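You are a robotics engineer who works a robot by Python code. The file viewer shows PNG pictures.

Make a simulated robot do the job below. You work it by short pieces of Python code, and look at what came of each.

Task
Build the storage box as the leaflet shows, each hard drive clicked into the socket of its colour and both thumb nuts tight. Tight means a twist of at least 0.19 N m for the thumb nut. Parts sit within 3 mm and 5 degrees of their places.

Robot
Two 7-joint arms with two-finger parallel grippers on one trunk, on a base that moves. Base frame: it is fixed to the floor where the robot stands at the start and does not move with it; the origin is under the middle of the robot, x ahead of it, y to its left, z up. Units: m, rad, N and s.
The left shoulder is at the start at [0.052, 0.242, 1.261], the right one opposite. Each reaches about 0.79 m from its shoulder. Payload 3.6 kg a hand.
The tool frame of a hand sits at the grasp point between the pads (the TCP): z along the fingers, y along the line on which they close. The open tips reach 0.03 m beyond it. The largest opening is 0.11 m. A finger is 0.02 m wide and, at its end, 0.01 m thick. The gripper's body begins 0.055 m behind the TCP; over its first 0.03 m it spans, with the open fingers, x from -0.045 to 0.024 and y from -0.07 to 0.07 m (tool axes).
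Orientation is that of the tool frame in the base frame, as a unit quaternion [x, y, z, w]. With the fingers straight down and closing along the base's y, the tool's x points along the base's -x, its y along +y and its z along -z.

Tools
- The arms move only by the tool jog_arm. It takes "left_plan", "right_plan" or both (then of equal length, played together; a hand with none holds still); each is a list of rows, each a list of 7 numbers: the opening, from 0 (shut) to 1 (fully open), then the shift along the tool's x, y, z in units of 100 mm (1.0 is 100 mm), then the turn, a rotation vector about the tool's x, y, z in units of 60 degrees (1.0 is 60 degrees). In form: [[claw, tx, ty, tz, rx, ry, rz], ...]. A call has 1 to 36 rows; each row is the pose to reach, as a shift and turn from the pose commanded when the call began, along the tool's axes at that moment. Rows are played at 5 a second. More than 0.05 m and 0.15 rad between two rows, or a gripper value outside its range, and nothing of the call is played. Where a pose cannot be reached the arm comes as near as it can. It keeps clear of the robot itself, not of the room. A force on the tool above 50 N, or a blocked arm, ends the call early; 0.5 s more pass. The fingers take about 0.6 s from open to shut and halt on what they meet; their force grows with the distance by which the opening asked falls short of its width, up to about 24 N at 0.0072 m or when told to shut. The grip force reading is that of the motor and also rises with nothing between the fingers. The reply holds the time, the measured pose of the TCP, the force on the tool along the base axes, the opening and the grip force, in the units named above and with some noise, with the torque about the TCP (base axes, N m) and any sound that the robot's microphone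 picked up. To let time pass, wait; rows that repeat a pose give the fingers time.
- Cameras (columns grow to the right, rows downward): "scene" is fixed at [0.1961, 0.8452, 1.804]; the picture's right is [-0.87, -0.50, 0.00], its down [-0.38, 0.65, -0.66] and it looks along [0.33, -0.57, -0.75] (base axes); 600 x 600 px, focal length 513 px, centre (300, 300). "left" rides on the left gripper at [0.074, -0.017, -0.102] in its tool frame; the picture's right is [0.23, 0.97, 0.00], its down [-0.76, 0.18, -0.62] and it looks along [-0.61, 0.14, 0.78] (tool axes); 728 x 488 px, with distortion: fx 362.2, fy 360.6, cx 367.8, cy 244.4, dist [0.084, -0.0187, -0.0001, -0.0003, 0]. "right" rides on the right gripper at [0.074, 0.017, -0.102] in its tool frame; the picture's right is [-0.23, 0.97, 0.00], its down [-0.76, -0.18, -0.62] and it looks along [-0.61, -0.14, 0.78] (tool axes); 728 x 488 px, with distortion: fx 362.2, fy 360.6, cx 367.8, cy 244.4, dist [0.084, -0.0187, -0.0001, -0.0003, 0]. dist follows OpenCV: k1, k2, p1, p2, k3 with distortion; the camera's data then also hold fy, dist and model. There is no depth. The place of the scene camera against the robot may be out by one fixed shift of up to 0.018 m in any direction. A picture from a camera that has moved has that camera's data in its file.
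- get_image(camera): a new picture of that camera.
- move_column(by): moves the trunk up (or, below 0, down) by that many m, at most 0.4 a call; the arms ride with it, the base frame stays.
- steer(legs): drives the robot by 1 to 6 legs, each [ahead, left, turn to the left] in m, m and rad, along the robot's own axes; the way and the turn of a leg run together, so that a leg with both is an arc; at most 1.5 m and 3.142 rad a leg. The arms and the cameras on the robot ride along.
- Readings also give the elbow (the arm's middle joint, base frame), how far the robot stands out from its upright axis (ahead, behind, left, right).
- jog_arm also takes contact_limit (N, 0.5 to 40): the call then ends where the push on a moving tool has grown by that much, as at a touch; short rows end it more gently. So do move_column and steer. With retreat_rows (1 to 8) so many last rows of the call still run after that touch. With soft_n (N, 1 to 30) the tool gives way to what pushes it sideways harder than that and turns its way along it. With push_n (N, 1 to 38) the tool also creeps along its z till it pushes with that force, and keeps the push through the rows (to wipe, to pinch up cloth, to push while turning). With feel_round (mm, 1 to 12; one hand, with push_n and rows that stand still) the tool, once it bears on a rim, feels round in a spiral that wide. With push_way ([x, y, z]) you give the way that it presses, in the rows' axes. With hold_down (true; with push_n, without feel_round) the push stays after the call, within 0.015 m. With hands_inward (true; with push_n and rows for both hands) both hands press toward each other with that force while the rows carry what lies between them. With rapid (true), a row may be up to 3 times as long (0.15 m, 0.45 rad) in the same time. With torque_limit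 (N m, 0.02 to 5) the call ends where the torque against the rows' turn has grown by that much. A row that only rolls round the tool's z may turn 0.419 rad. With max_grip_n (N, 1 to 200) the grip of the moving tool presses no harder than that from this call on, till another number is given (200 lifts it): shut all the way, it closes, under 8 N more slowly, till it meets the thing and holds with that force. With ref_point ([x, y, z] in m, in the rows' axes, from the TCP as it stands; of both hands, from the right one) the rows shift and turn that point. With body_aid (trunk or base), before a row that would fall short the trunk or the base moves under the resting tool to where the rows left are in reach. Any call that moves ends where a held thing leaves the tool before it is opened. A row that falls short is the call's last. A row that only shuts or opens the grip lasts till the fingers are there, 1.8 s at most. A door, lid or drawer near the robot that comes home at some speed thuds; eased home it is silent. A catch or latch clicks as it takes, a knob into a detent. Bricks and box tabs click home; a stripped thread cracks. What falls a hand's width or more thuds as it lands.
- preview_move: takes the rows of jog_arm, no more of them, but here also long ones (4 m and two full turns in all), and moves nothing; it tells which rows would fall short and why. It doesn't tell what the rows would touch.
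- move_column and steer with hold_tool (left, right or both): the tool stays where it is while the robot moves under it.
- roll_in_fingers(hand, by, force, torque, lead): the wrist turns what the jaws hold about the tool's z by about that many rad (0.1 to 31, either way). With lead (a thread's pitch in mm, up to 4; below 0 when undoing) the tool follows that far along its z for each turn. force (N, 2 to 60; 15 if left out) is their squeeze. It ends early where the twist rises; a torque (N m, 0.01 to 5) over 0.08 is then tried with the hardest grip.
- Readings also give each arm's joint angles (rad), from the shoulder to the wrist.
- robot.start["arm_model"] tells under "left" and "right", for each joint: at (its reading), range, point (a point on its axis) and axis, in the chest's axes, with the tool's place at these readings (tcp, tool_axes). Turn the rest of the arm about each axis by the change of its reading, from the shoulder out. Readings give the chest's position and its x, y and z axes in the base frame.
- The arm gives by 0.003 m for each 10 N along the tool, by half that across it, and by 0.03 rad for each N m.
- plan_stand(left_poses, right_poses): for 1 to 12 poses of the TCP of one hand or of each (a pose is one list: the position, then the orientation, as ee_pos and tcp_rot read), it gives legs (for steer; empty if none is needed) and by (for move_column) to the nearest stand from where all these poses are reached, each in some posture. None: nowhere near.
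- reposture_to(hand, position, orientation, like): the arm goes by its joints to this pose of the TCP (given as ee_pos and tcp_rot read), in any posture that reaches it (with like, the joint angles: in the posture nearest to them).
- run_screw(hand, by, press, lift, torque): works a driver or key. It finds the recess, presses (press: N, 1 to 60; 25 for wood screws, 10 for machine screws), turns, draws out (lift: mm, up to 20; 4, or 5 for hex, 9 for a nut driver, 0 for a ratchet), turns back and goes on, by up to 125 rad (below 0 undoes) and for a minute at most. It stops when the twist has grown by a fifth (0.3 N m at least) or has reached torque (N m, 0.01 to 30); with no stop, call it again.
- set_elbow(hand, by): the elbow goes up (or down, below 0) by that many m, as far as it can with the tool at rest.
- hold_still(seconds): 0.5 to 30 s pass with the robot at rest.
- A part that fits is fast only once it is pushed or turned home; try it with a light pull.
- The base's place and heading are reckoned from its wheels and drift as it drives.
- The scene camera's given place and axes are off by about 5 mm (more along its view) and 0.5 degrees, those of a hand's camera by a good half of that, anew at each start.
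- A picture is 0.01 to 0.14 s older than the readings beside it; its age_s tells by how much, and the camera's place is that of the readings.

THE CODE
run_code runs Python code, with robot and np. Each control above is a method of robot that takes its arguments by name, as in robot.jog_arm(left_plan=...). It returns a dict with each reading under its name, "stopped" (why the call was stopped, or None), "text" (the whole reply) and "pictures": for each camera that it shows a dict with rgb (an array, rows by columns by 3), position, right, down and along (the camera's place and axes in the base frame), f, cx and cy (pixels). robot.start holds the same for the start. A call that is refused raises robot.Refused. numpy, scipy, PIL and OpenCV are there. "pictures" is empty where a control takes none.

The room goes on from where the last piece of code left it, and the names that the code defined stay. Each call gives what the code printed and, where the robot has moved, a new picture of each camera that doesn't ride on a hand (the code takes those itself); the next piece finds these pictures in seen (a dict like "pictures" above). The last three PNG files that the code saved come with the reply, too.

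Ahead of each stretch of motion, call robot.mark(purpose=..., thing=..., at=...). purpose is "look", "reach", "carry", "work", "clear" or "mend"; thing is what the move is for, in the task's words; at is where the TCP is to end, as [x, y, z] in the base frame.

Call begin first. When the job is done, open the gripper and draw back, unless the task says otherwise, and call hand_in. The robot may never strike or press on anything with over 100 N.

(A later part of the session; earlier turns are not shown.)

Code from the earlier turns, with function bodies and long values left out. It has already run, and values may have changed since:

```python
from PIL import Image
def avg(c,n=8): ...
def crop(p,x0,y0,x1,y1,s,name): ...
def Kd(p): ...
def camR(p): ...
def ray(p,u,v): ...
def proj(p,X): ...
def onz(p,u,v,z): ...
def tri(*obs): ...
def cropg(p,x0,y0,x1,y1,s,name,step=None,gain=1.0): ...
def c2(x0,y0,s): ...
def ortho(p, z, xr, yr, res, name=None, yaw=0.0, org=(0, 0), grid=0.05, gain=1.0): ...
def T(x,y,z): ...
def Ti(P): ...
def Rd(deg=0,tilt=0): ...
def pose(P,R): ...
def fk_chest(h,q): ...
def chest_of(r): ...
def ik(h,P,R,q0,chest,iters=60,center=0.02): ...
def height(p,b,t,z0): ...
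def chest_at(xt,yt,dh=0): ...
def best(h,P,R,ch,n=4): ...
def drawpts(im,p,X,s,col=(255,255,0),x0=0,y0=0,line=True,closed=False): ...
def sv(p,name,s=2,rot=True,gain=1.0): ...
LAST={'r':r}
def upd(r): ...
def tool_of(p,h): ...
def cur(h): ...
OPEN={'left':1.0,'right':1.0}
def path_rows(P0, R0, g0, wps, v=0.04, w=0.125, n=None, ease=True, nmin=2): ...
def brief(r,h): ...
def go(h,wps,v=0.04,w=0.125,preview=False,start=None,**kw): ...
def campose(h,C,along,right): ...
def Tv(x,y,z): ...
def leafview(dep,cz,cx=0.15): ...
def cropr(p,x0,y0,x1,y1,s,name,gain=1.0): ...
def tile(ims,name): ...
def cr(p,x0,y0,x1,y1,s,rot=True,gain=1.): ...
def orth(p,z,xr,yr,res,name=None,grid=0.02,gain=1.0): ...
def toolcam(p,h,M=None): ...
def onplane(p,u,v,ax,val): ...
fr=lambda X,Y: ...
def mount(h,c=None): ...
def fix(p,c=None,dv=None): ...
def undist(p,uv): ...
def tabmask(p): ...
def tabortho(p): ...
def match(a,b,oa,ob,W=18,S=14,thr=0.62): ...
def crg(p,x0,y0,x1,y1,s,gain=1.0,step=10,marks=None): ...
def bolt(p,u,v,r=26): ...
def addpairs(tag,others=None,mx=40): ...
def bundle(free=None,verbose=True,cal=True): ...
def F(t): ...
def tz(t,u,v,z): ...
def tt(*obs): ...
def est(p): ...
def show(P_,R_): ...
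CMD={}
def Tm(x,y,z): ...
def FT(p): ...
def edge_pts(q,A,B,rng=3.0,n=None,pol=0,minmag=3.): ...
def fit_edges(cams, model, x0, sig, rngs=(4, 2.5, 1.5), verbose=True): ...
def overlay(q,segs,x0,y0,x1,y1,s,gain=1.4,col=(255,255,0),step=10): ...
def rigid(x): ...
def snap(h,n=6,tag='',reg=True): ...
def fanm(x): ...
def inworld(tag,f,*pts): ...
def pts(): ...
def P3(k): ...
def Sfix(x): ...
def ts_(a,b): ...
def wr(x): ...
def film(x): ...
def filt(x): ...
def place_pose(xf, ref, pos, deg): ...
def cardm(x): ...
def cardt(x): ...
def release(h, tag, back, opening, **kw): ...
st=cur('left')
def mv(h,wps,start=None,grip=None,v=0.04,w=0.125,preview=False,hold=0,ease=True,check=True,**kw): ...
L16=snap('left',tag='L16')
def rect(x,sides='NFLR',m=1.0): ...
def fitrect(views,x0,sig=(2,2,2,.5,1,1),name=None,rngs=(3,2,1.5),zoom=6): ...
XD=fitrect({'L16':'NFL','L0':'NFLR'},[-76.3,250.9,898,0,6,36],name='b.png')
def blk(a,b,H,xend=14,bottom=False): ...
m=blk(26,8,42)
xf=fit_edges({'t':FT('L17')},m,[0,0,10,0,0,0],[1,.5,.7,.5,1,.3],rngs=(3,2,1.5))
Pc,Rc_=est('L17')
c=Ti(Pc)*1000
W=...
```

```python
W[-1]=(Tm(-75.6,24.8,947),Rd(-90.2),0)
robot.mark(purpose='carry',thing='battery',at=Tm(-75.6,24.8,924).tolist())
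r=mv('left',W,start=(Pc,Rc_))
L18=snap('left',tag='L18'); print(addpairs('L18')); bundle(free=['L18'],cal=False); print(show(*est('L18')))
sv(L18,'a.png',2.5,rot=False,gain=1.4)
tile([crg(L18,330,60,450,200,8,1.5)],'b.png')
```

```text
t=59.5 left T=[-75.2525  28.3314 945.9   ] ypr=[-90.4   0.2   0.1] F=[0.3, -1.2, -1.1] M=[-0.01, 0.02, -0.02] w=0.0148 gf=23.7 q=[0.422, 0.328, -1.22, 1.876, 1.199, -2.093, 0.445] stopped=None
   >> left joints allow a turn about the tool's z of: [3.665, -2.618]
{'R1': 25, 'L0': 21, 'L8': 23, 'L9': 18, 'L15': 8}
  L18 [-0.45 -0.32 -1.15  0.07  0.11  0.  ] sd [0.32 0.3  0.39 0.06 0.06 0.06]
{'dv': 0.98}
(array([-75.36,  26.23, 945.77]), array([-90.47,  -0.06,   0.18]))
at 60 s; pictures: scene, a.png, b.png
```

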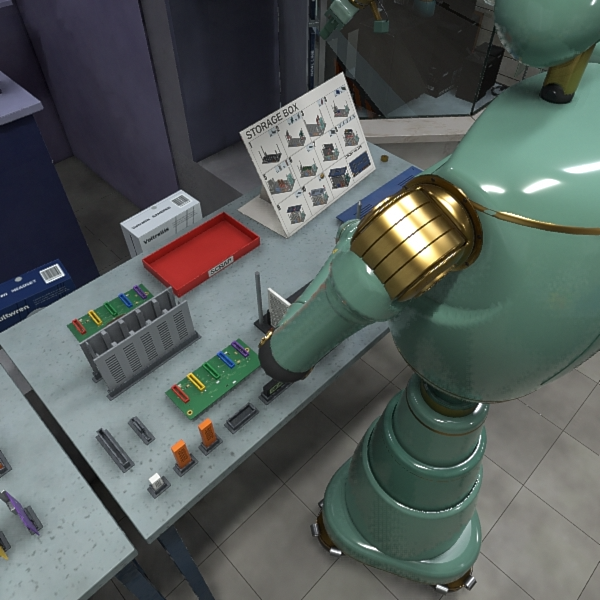

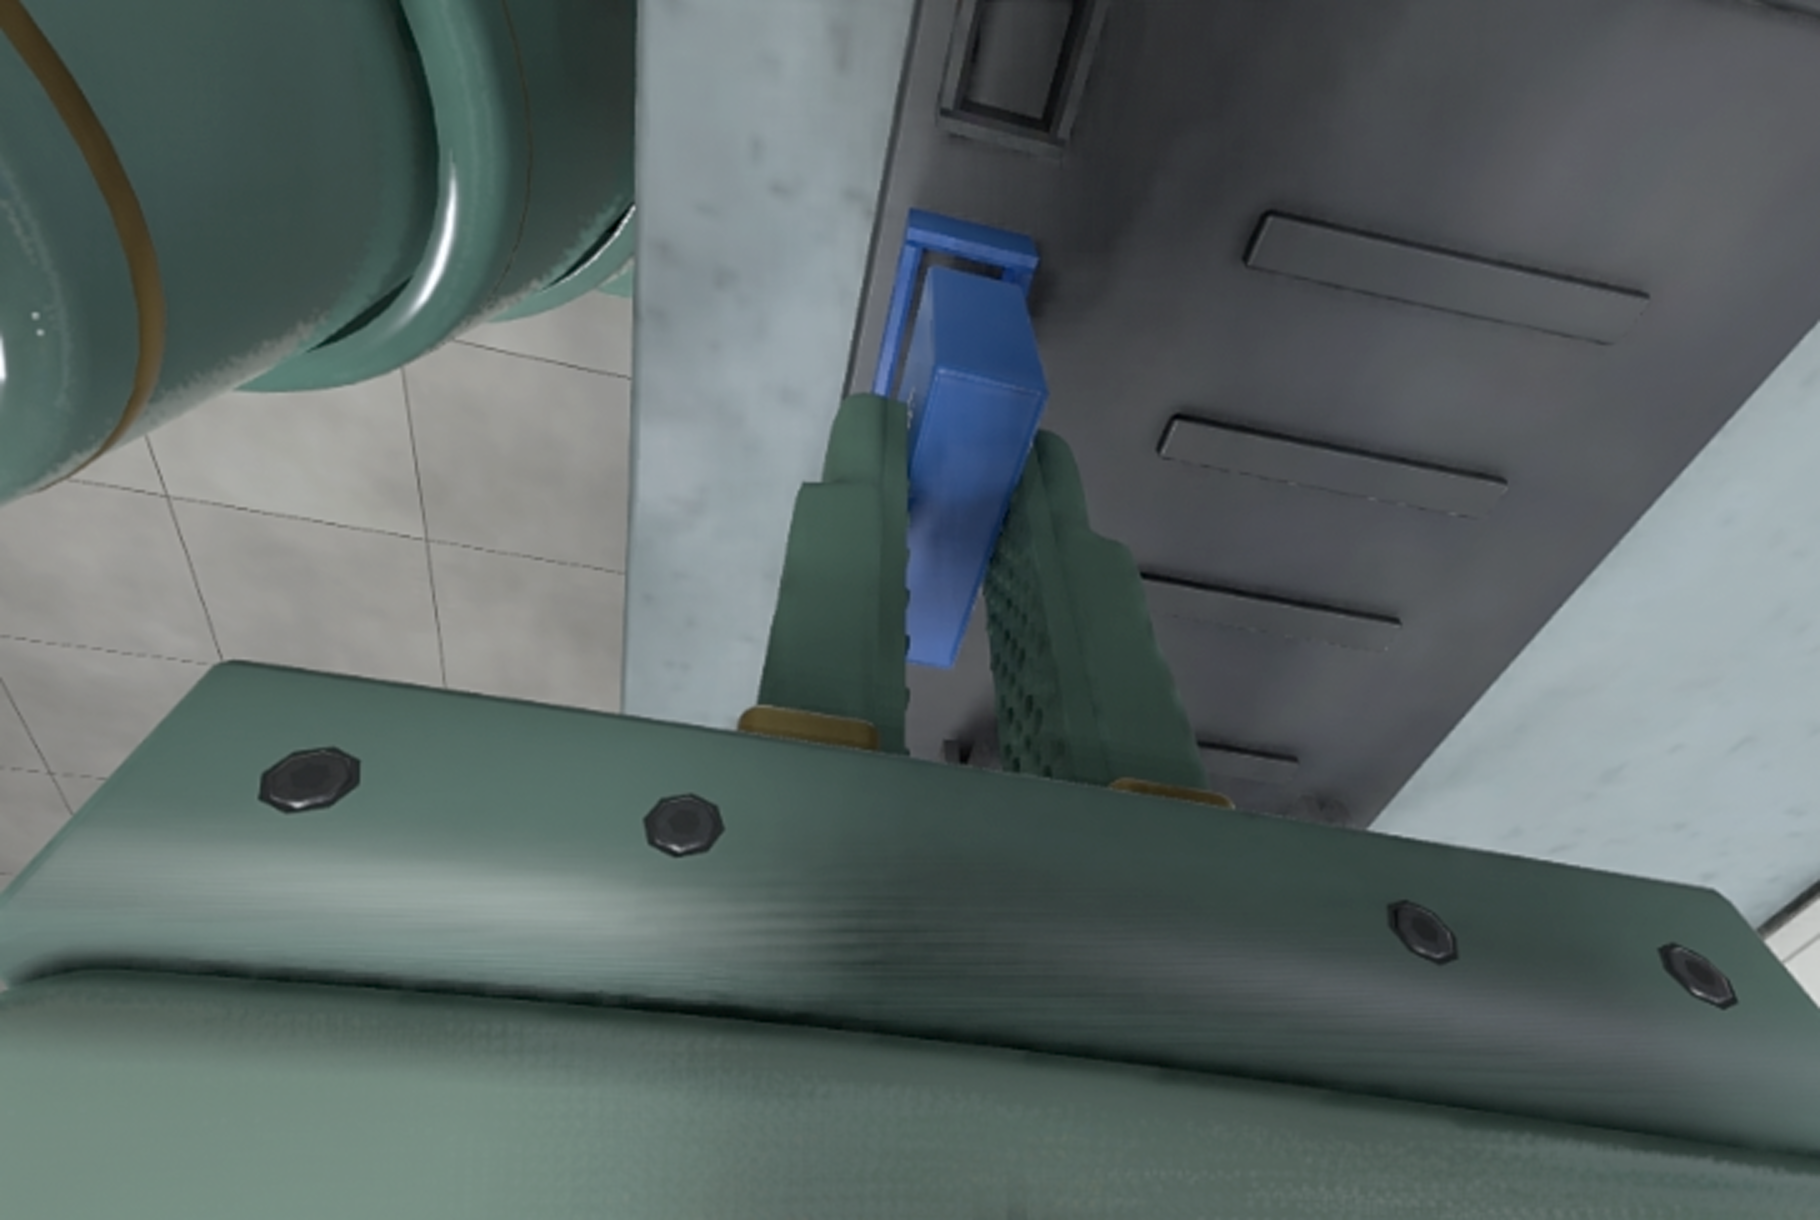

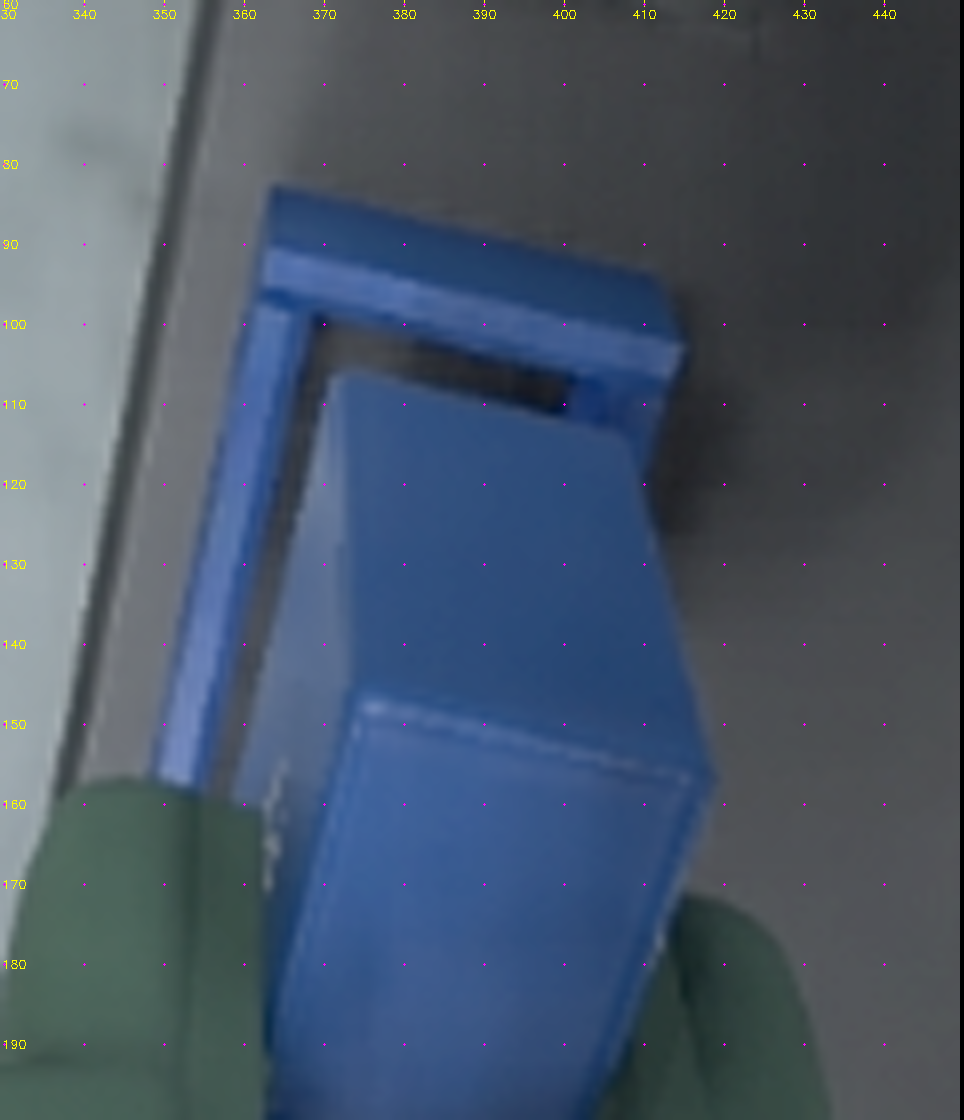

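```python
def blk(a,b,xend=12,bottom=True,far=True):
    def m(x):
        f=rigid(x); H=x[6]
        s=[(f(a-1,b,.5),f(xend,b,.5)),(f(a,b,2),f(a,b,H-(2 if bottom else 15)))]
        if a>14: s+=[(f(a,-b+1,.3),f(a,b-1,.3))]
        if bottom: s+=[(f(a,-b+1,H),f(a,b-1,H)),(f(a-1,-b,H),f(max(a-22,-a+1),-b,H))]
        if far: s+=[(f(-a,0,.3),f(-a,b-1,.3)),(f(-12,b,.5),f(-a+1,b,.5))]
        return {'t':s}
    return m
m=blk(26,8); xf=fit_edges({'t':FT('L18')},m,[-1.8,0,10.8,0,0,0,41.3],[1,.3,.7,.3,1,.3,1],rngs=(3,2,1.5))
tile([overlay(FT('L18'),m(xf)['t'],340,80,440,280,5)],'a.png')
print(inworld('L18',rigid(xf),(26,-8,xf[6]),(26,8,xf[6]),(-26,0,xf[6]),(0,0,xf[6])))
print(tz('L18',362.4,90.3,.8845),tz('L18',415.2,102.6,.8845),tz('L18',349,157,.8845))
print(tz('L18',363.3,82.3,.8718),tz('L18',412.3,93.8,.8718))
```

```text
fit [-2.4  -0.07 12.8  -0.09  0.5  -0.08 40.24] sd [0.17 0.1  0.32 0.15 0.25 0.15 0.63] 
  res [(11, 0.63), (12, 0.14), (13, -0.02), (11, -0.01), (15, 0.04), (4, 0.19), (8, -0.01)]
[[-83.04  50.18 892.9 ]
 [-67.04  50.07 892.98]
 [-75.39  -1.88 892.54]
 [-75.21  24.12 892.74]]
[-87.2  52.5 884.5] [-63.9  52.6 884.5] [-87.1  21.8 884.5]
[-86.8  52.4 871.8] [-63.8  52.5 871.8]
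at 60 s; pictures: a.png
```

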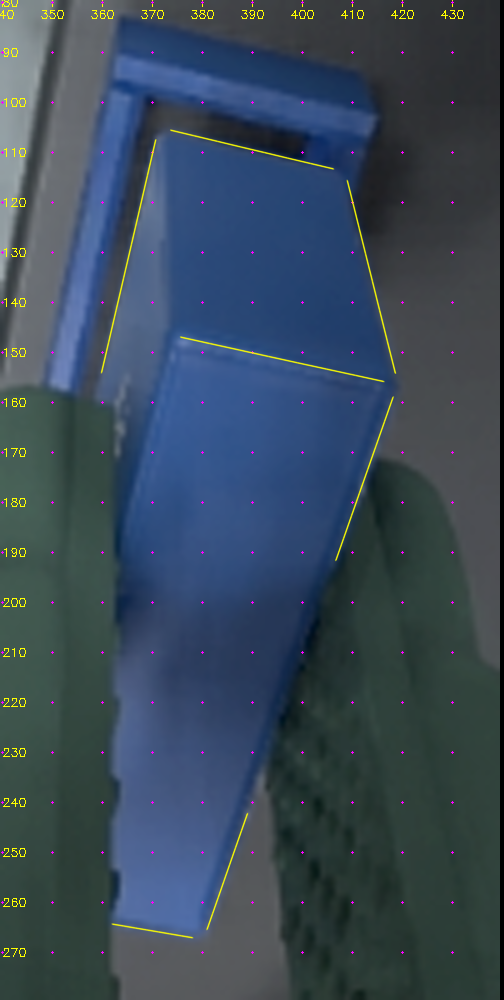

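```python
xf[5]=0; xf[4]=0.2
A=place_pose(xf,(0,0,xf[6]),(-75.55,23.0,887.5),-90.2); B_=place_pose(xf,(0,0,xf[6]),(-75.55,23.0,867),-90.2)
r=mv('left',[(*A,0),(*B_,0)],start=est('L18'),v=0.0035,contact_limit=10)
L19=snap('left',tag='L19'); print(addpairs('L19')); bundle(free=['L19'],cal=False); print(show(*est('L19')))
sv(L19,'a.png',2,rot=False,gain=1.5)
print(inworld('L19',rigid(xf),(0,0,xf[6]),(0,0,0)))
```

```text
t=61.7 left T=[-75.3412  25.5168 926.1   ] ypr=[-89.9  -0.3  -0. ] F=[2.0, -3.1, -6.6] M=[-0.17, -0.07, 0.01] w=0.0148 gf=24.0 q=[0.408, 0.325, -1.229, 1.815, 1.133, -1.995, 0.38] stopped=stopped in row 9 (left hand): the force on the tool changed by as much as was asked; the commanded pose now lies on the row's line, as far along as the tool got
   >> left joints allow a turn about the tool's z of: [3.665, -2.618] | stopped in row 9 (left hand): the force on the tool changed by as much as was asked; the commanded pose now lies on the row's line, as far along as the tool got
{'R1': 10, 'L0': 10, 'L8': 9, 'L9': 9, 'L18': 10}
  L19 [ 0.47 -0.8   0.01  0.06  0.07 -0.  ] sd [0.39 0.4  0.42 0.07 0.07 0.07]
{'dv': 0.71}
(array([-75.77,  25.28, 926.14]), array([-90.  ,  -0.44,  -0.08]))
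[[-75.86  22.61 873.12]
 [-75.87  22.78 913.36]]
at 62 s; pictures: scene, a.png
```

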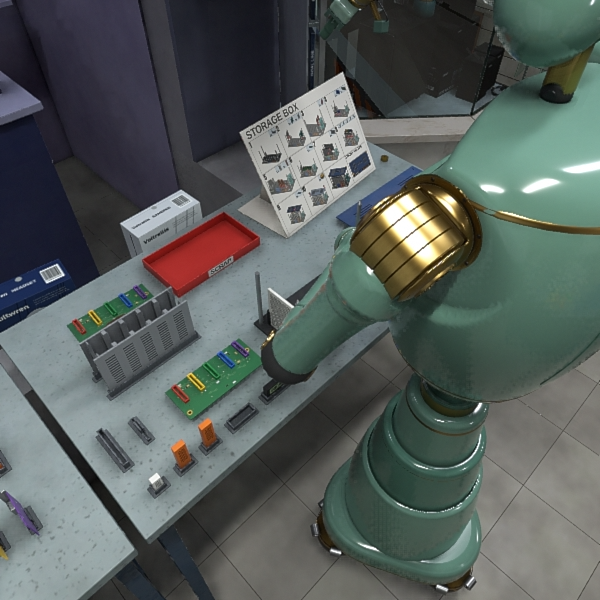

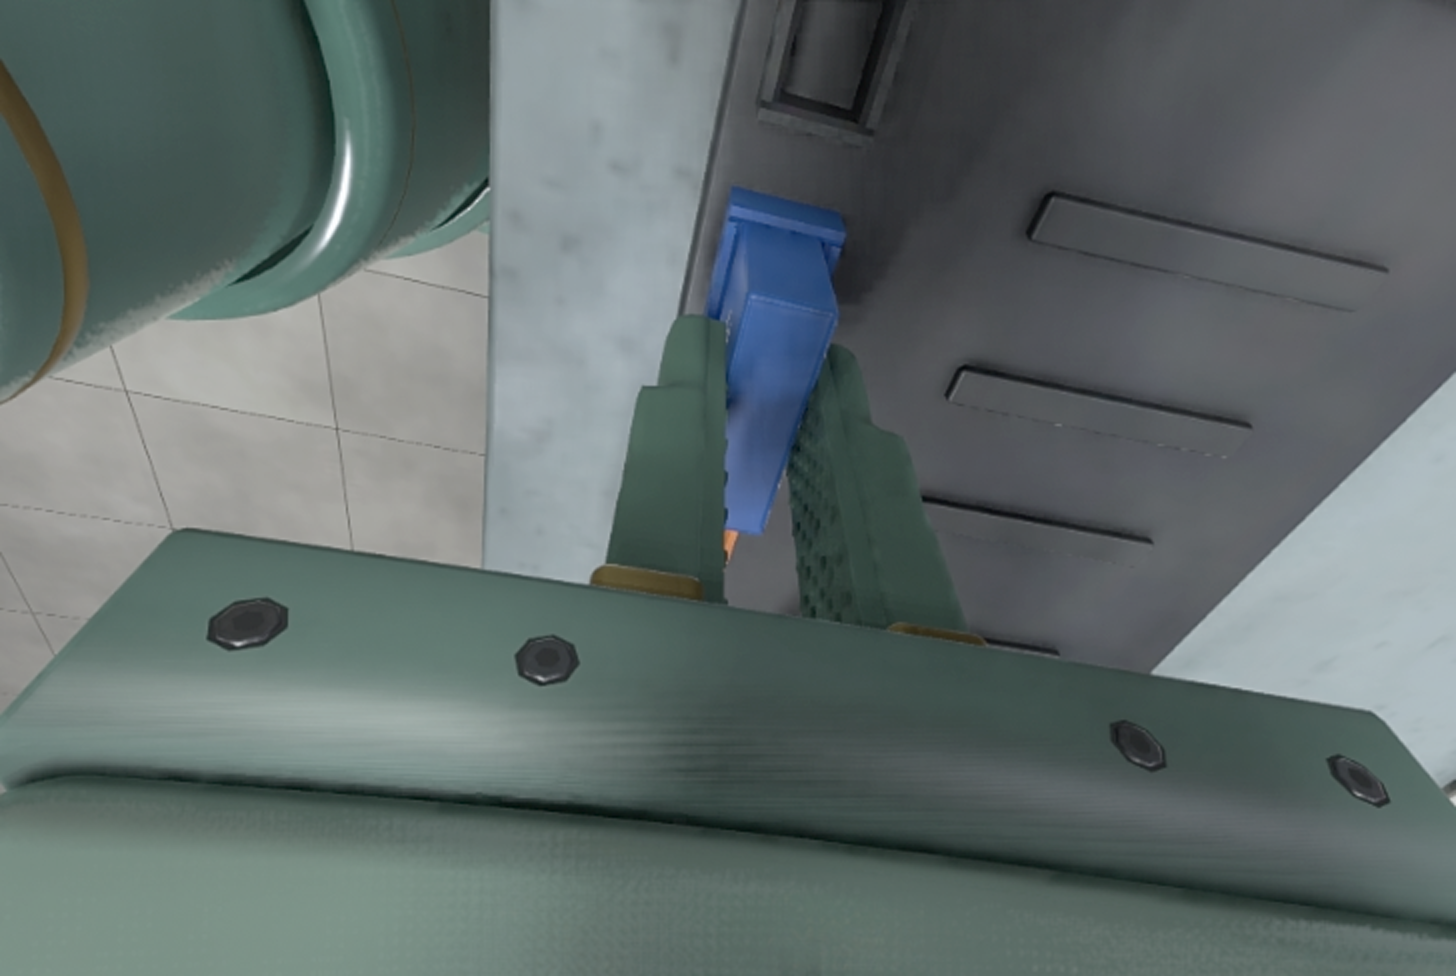

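```python
Pc,Rc_=est('L19')
robot.mark(purpose='work',thing='battery',at=(Pc-[0,0,0.0015]).tolist())
r=mv('left',[(Pc-[0,0,0.012]+Tv(0.0003,-0.0005,0),Rc_,0)],start=(Pc,Rc_),v=0.003,contact_limit=30)
L20=snap('left',tag='L20'); print(addpairs('L20')); bundle(free=['L20'],cal=False); print(show(*est('L20')))
xf2=fit_edges({'t':FT('L20')},blk(26,8,bottom=False),xf,[1,.3,1.7,.3,1,.3,.01],rngs=(3,2,1.5))
print(inworld('L20',rigid(xf2),(0,0,xf[6]),(0,0,0)))
sv(L20,'a.png',2,rot=False,gain=1.5)
```

```text
t=63.1 left T=[-74.9399  24.3815 923.8   ] ypr=[-90.   0.   0.] F=[-0.3, 2.0, 21.0] M=[0.17, 0.02, -0.02] w=0.0148 gf=23.9 q=[0.408, 0.318, -1.23, 1.799, 1.127, -1.988, 0.372] stopped=None
   >> left joints allow a turn about the tool's z of: [3.665, -2.443] | heard: snap
code22:32: RuntimeWarning: overflow encountered in cast
  uv=proj(q,Pw.reshape(-1,3)).reshape(len(xs),len(ys),2).astype(np.float32)
{'R1': 6, 'L0': 6, 'L8': 6, 'L9': 6, 'L18': 6, 'L19': 6}
  L20 [ 0.74  0.15  0.5  -0.   -0.01  0.04] sd [0.42 0.42 0.43 0.07 0.07 0.07]
{'dv': 0.57}
(array([-75.53,  24.17, 923.63]), array([-89.88,  -0.17,   0.04]))
fit [-2.69  0.14 13.27  0.07  0.14  0.27 40.24] sd [0.3  0.16 0.54 0.27 0.41 0.19 0.01] 
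  res [(11, 0.38), (8, 0.18), (13, 0.04), (5, 0.06), (8, -0.03)]
[[-75.4   21.42 870.13]
 [-75.37  21.45 910.37]]
at 63 s; pictures: scene, a.png
```

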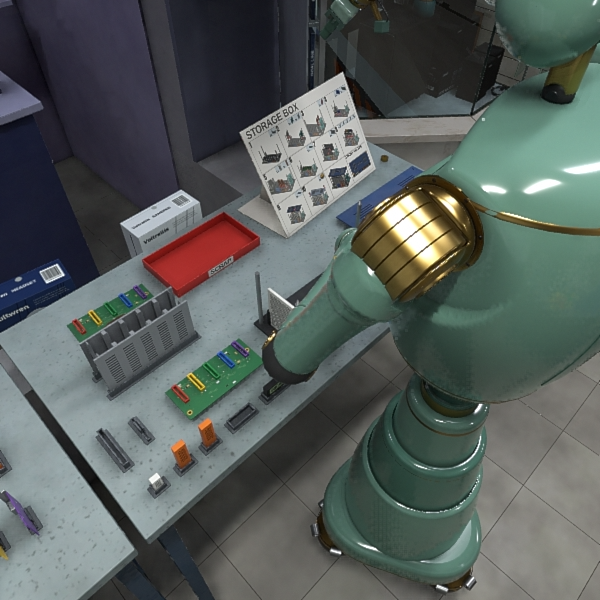

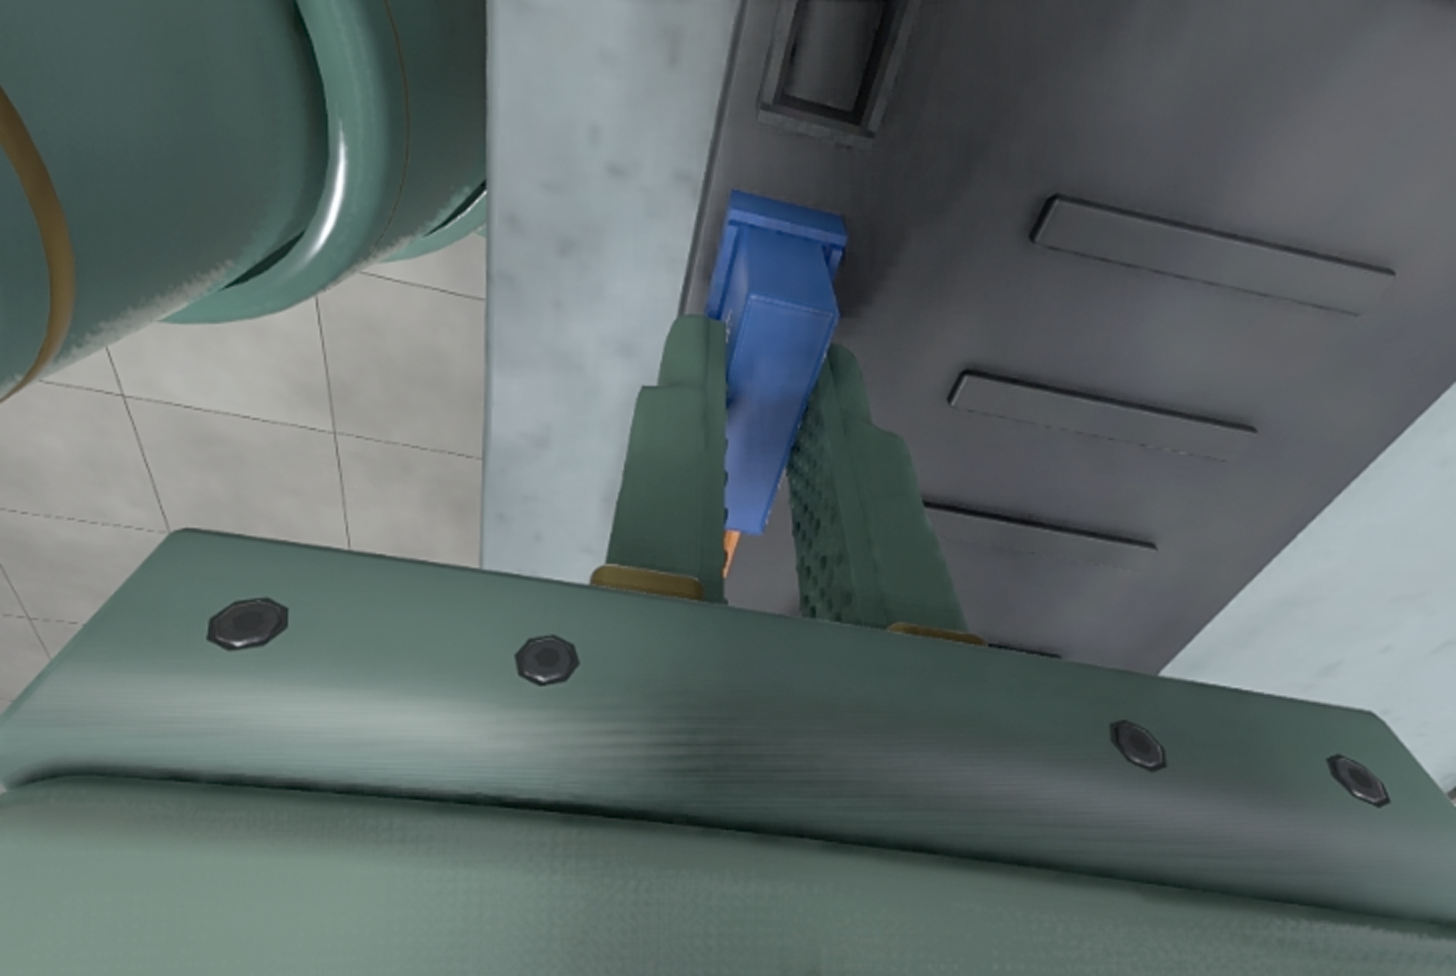

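```python
import warnings; warnings.filterwarnings('ignore')
robot.mark(purpose='clear',thing='battery',at=Tm(-75.6,24,960).tolist())
st=release('left','L20',0.0072,0.27)
robot.mark(purpose='reach',thing='display',at=Tm(-77.1,250.9,911).tolist())
r=mv('left',[(Tm(-75.6,24.5,955),Rd(-90.2),0.27),(Tm(-90,80,1018),Rd(-90.2),0.27),(Tm(-92,190,1022),Rd(-90.2),0.27),(Tm(-80,245,990),Rd(-90.2),0.27),(Tm(-77.1,250.9,950),Rd(-90.2),0.27)],start=st)
L21=snap('left',tag='L21'); sv(L21,'a.png',2,rot=False,gain=1.2)
print(addpairs('L21')); bundle(); print(show(*est('L21')))
XD=fitrect({'L21':'NFLR','L16':'NFL','L0':'NFLR'},XD,name='b.png',zoom=4)
```

```text
t=63.9 left T=[-76.3687  26.2811 923.3   ] ypr=[-90.   -0.1  -0.1] F=[-0.2, -0.2, 0.3] M=[0.01, 0.02, -0.01] w=0.0301 gf=0.1 q=[0.407, 0.321, -1.232, 1.805, 1.126, -1.99, 0.375] stopped=None
   >> left joints allow a turn about the tool's z of: [3.665, -2.618]
t=66.3 left T=[-76.7994 249.7876 948.6   ] ypr=[-90.5   0.3  -0.6] F=[0.2, 0.6, 0.0] M=[-0.01, -0.02, 0.01] w=0.0301 gf=0.1 q=[0.155, 0.97, -0.887, 2.124, 1.196, -1.682, -0.061] stopped=None
   >> left joints allow a turn about the tool's z of: [2.967, -3.84]
{'L1': 11, 'L1b': 10, 'L2': 3, 'L3': 3, 'L4': 17, 'L0': 8, 'L12': 14, 'L13': 11, 'L14': 6, 'L15': 12, 'L16': 4}
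left [-2.93 -4.73  1.34 -0.46 -0.08 -0.1 ] sd [0.23 0.11 0.49 0.02 0.03 0.04]
right [ 1.35 -1.16 -1.37 -0.16 -0.24  0.06] sd [0.26 0.14 0.5  0.05 0.07 0.06]
zt 0.8608 sd 0.0005 g [  9.76  30.     1.08  23.22 -64.58  46.04  25.27]
  L16 [ 0.65 -0.4  -0.68 -0.02  0.    0.06] sd [0.31 0.31 0.32 0.05 0.05 0.04]
  L17 [0. 0. 0. 0. 0. 0.] sd [0.7  0.7  0.7  0.08 0.08 0.08]
  L18 [-0.54 -0.28 -1.04  0.06  0.09 -0.01] sd [0.37 0.35 0.41 0.06 0.06 0.06]
  L19 [ 0.42 -0.86  0.11  0.05  0.06 -0.01] sd [0.42 0.43 0.44 0.07 0.07 0.07]
  L20 [ 0.68  0.1   0.61 -0.01 -0.02  0.04] sd [0.45 0.45 0.45 0.07 0.07 0.07]
  L21 [-0.08  0.38 -0.08  0.04  0.02  0.03] sd [0.35 0.36 0.41 0.06 0.06 0.06]
{('R1', 'L3'): 1.11, ('L1', 'L4'): 1.19, ('L1b', 'L4'): 1.18, ('L2', 'L4'): 1.27, ('L3', 'L4'): 1.35, 'dv': 0.71, 'grip': 0.41}
(array([-76.26, 249.41, 949.23]), array([-90.53,   0.08,  -0.46]))
fit [-77.53 251.11 900.13  -0.33   7.06  34.59] sd [0.07 0.11 0.22 0.16 0.06 0.07] 
  res [(21, -0.18), (25, -0.16), (10, -0.03), (7, 0.1), (20, 0.65), (23, 0.19), (6, -0.11), (18, 1.16), (17, 0.06), (3, 0.25), (3, -0.28)]
at 66 s; pictures: scene, a.png, b.png
```

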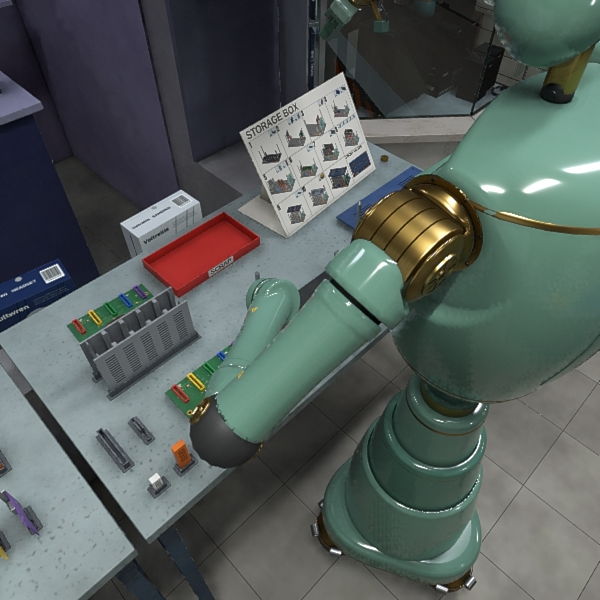

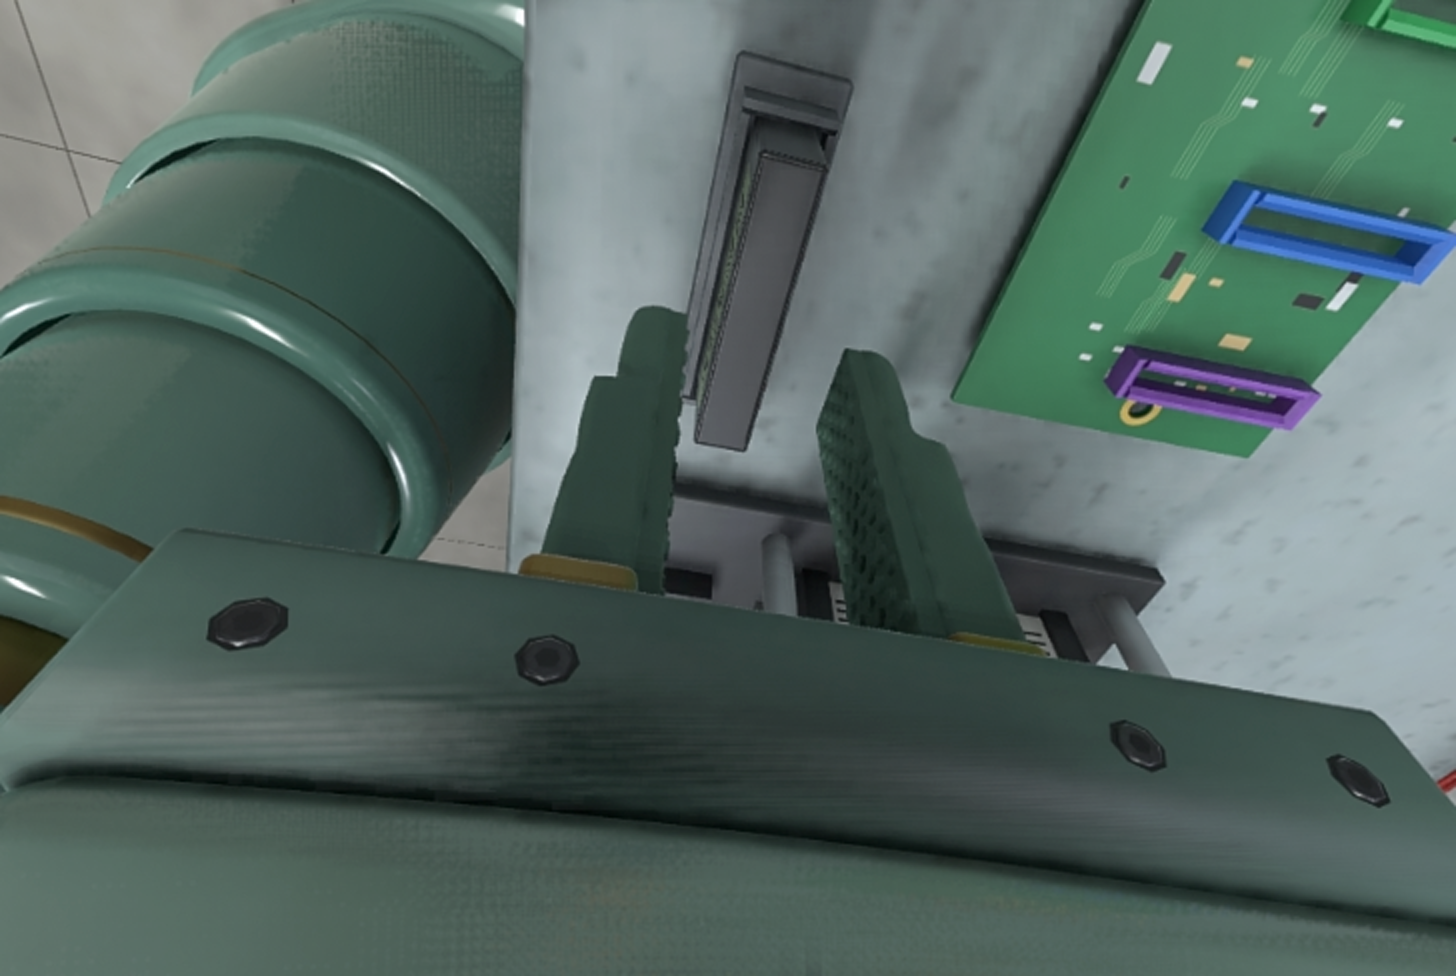

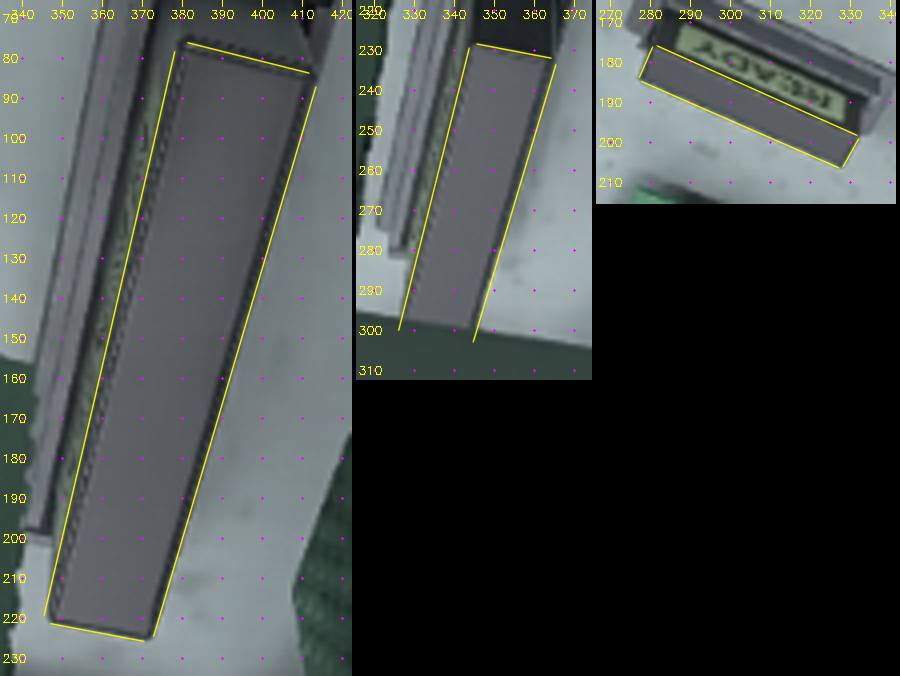

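```python
r=mv('left',[(Tm(-77.3,251.1,932),Rd(-90.3),0.26),(Tm(-77.3,251.1,912),Rd(-90.3),0.24)],start=est('L21'),grip=0.0,v=0.025)
assert 0.011<r['left_width']<0.016
Pc,Rc_=CMD['left']; c=Ti(Pc)*1000
robot.mark(purpose='carry',thing='display',at=Tm(-75.5,105.9,920).tolist())
r=mv('left',[(Tm(c[0],c[1],922),Rc_,0),(Tm(c[0],c[1],950),Rc_,0),(Tm(-88,230,1010),Rd(-90.2),0),(Tm(-92,170,1025),Rd(-90.2),0),(Tm(-86,118,1010),Rd(-90.2),0),(Tm(-77,106,975),Rd(-90.2),0),(Tm(-75.5,105.9,941),Rd(-90.2),0)],v=0.036)
L22=snap('left',tag='L22'); print(addpairs('L22')); bundle(free=['L22'],cal=False); print(show(*est('L22')))
sv(L22,'a.png',2,rot=False,gain=1.4)
tile([crg(L22,330,40,450,180,8,1.8)],'b.png')
```

```text
t=67.7 left T=[-76.8281 252.2613 911.7   ] ypr=[-90.1   0.3   0. ] F=[0.7, -1.0, 0.4] M=[-0.01, -0.01, 0.0] w=0.0131 gf=24.4 q=[0.119, 0.922, -0.904, 2.009, 1.082, -1.564, -0.143] stopped=None
   >> left joints allow a turn about the tool's z of: [2.967, -3.84]
t=70.2 left T=[-74.8408 107.9417 940.7   ] ypr=[-90.1   0.3   0. ] F=[0.5, -0.1, -0.7] M=[0.02, -0.03, 0.02] w=0.0131 gf=23.6 q=[0.326, 0.557, -1.114, 2.012, 1.169, -1.995, 0.293] stopped=None
   >> left joints allow a turn about the tool's z of: [3.491, -3.316]
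{'L1': 4, 'L1b': 3, 'R1': 10, 'L2': 3, 'L8': 10, 'L9': 9, 'L12': 4, 'L15': 10}
  L22 [-0.33 -1.45 -0.07  0.02  0.1  -0.06] sd [0.38 0.41 0.44 0.07 0.06 0.07]
{'dv': 1.06}
(array([-76.1 , 107.18, 941.93]), array([-90.32,   0.13,   0.16]))
at 70 s; pictures: scene, a.png, b.png
```

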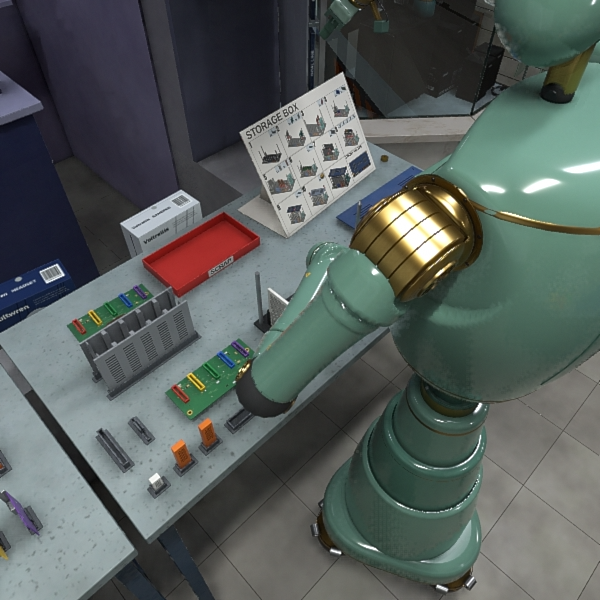

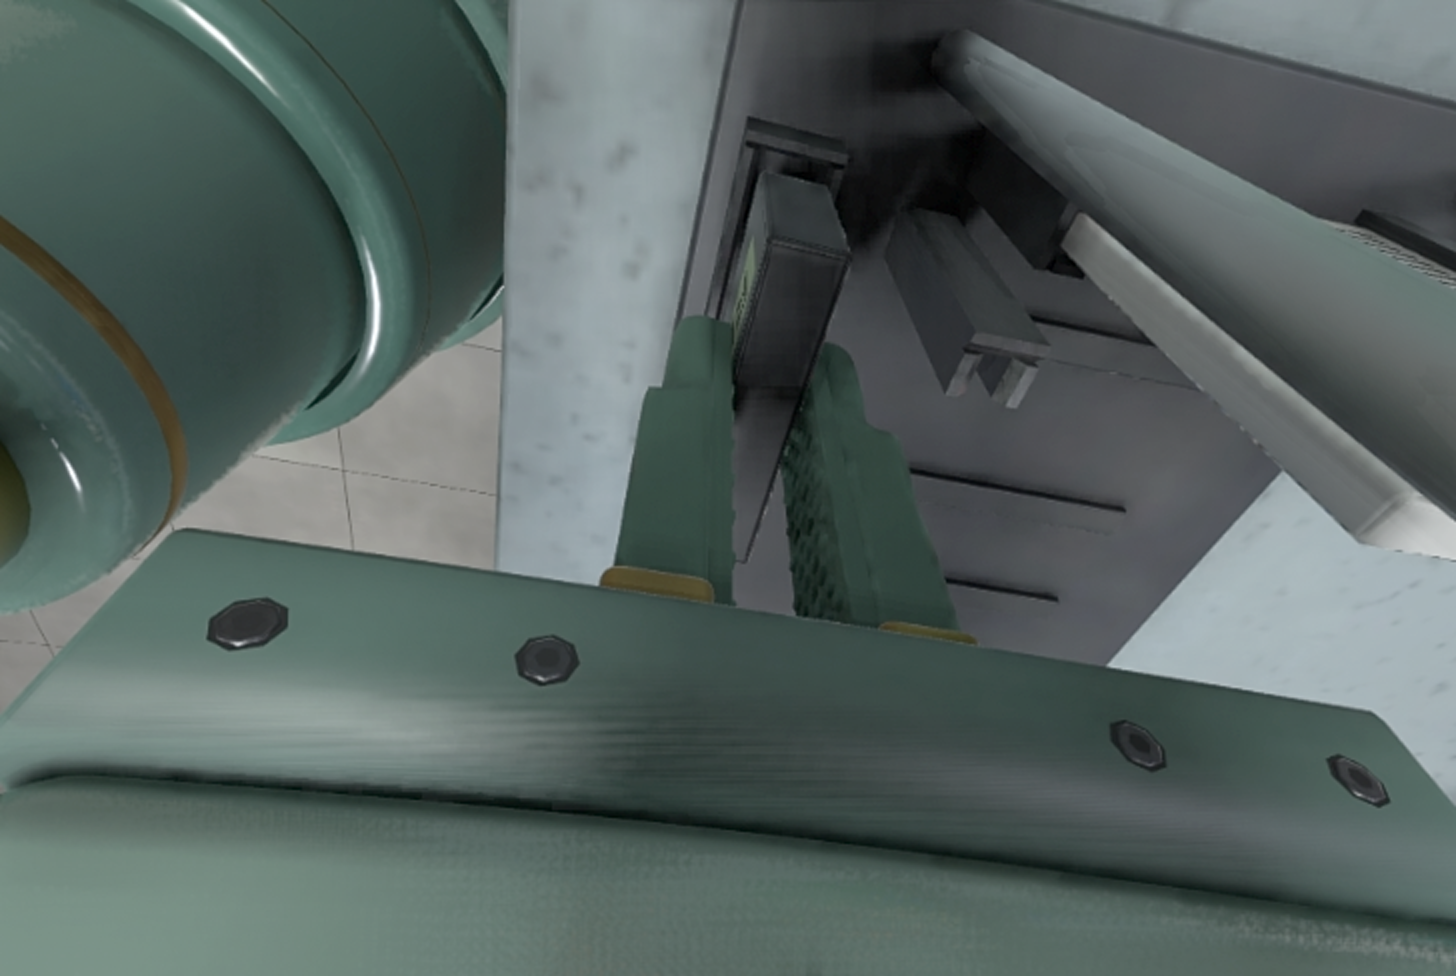

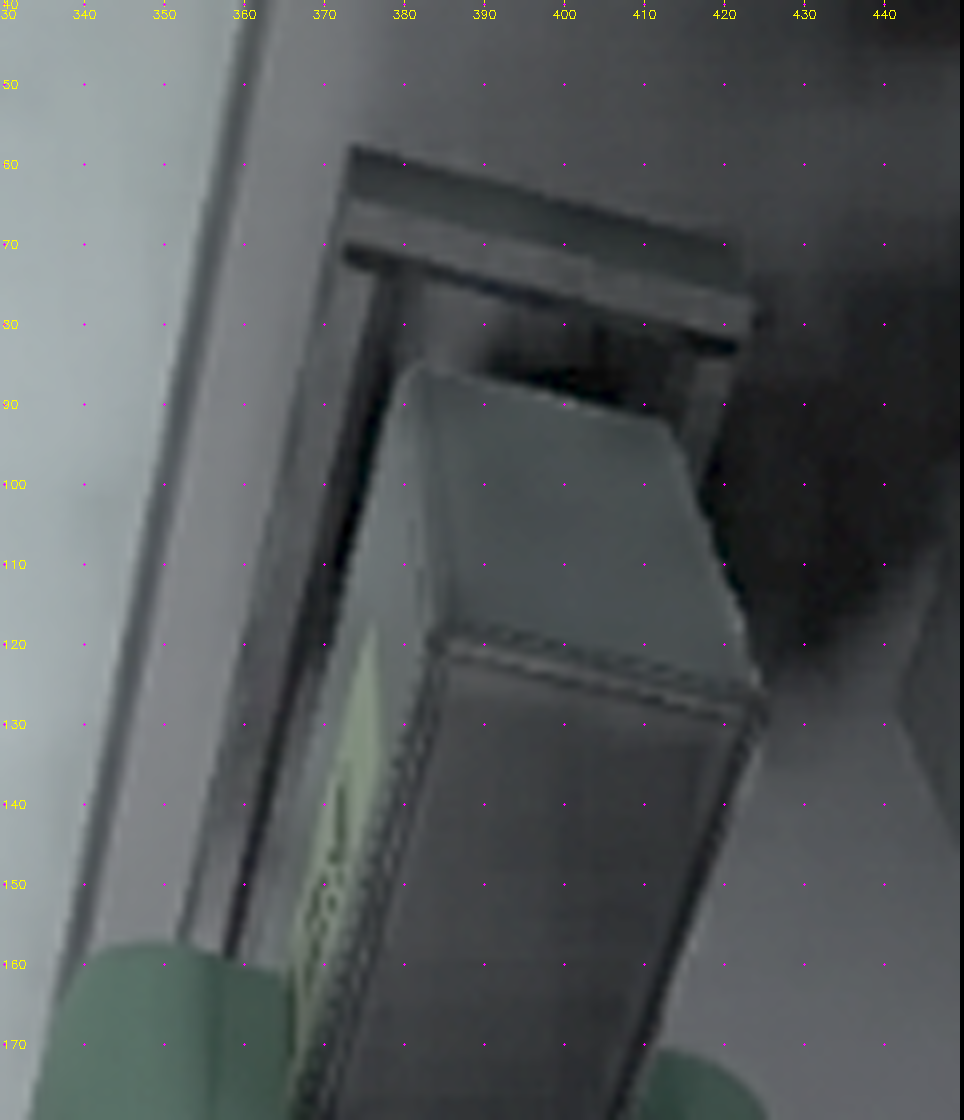

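```python
m=blk(35,7); xf=fit_edges({'t':FT('L22')},m,[-0.8,0,13,0,0,0,36],[1,.3,.7,.3,.6,.2,.7],rngs=(3,2,1.5))
tile([overlay(FT('L22'),m(xf)['t'],340,60,440,290,5,1.8)],'a.png')
print(inworld('L22',rigid(xf),(35,-7,xf[6]),(35,7,xf[6]),(-35,0,xf[6]),(0,0,xf[6])))
for z in (.882,.883,.8845): print(z,tz('L22',373,64.2,z),tz('L22',423.6,76.8,z),tz('L22',352.3,156,z))
print(tz('L22',373.2,57.4,.8718),tz('L22',422,69.5,.8718))
```

```text
fit [-1.21 -0.25 12.39 -0.19 -0.8   0.09 36.42] sd [0.12 0.09 0.27 0.16 0.2  0.11 0.57] 
  res [(21, 0.13), (10, 0.43), (12, 0.12), (10, 0.14), (16, 0.21), (2, -0.39), (13, -0.14)]
[[-82.85 140.62 892.67]
 [-68.85 140.52 892.75]
 [-76.36  70.58 893.53]
 [-76.11 105.57 893.12]]
0.882 [-86.1 144.5 882. ] [-64.8 144.5 882. ] [-86.5 104.4 882. ]
0.883 [-86.1 144.7 883. ] [-65.  144.7 883. ] [-86.6 104.9 883. ]
0.8845 [-86.3 145.  884.5] [-65.3 145.  884.5] [-86.7 105.6 884.5]
[-85.8 144.9 871.8] [-64.3 144.9 871.8]
at 70 s; pictures: a.png
```

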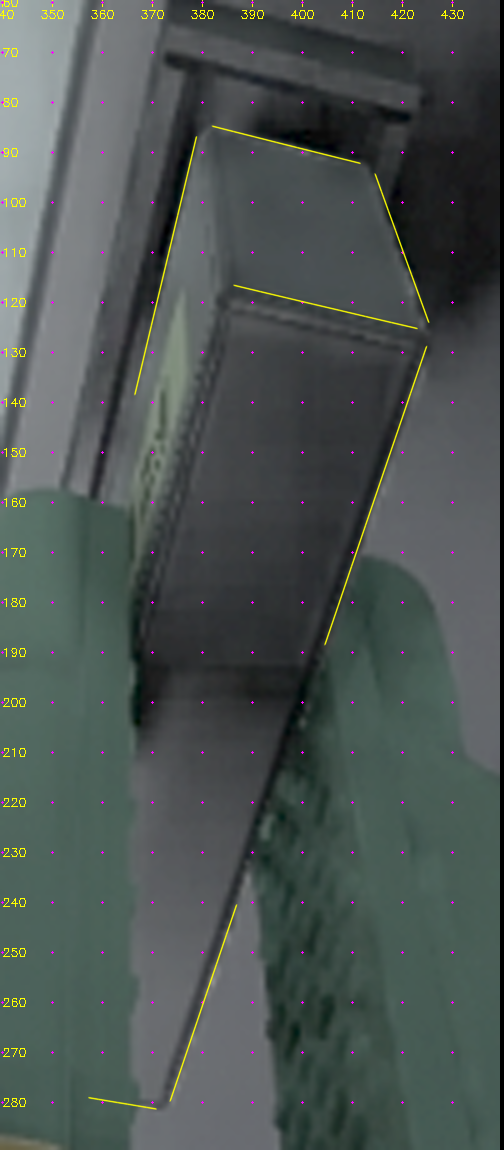

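```python
def stroke(h,tag,dxy,zrel,limit,deg=None,v=0.0035,pre=0.005):
    Pc,Rc_=est(tag); Rt=Rc_ if deg is None else deg
    d=Tv(dxy[0]/1000,dxy[1]/1000,0)
    return mv(h,[(Pc+d-[0,0,pre],Rt,0),(Pc+d-[0,0,zrel/1000],Rt,0)],start=(Pc,Rc_),v=v,contact_limit=limit)
robot.mark(purpose='work',thing='display',at=Tm(-75.6,107.6,920.6).tolist())
r=stroke('left','L22',(0.45,0.45),21.3+7.5,25)
L23=snap('left',tag='L23'); print(addpairs('L23')); bundle(free=['L23'],cal=False); print(show(*est('L23')))
print(inworld('L23',rigid(xf),(0,0,xf[6]),(0,0,0)))
sv(L23,'a.png',2,rot=False,gain=1.7)
```

```text
t=72.4 left T=[-76.1633 109.0422 919.2   ] ypr=[-90.1   0.3   0. ] F=[-0.6, 1.2, 22.9] M=[0.11, 0.11, 0.02] w=0.0131 gf=24.0 q=[0.312, 0.545, -1.124, 1.939, 1.098, -1.902, 0.222] stopped=None
   >> left joints allow a turn about the tool's z of: [3.491, -3.142] | heard: snap
{'R1': 4, 'L8': 4, 'L9': 4, 'L15': 4, 'L22': 4}
  L23 [-0.14 -0.44  0.17 -0.   -0.01 -0.03] sd [0.45 0.46 0.43 0.08 0.07 0.07]
{'dv': 0.34}
(array([-75.93, 107.39, 920.28]), array([-90.21,   0.03,   0.18]))
[[-75.92 105.7  871.47]
 [-76.15 106.19 907.89]]
at 72 s; pictures: scene, a.png
```

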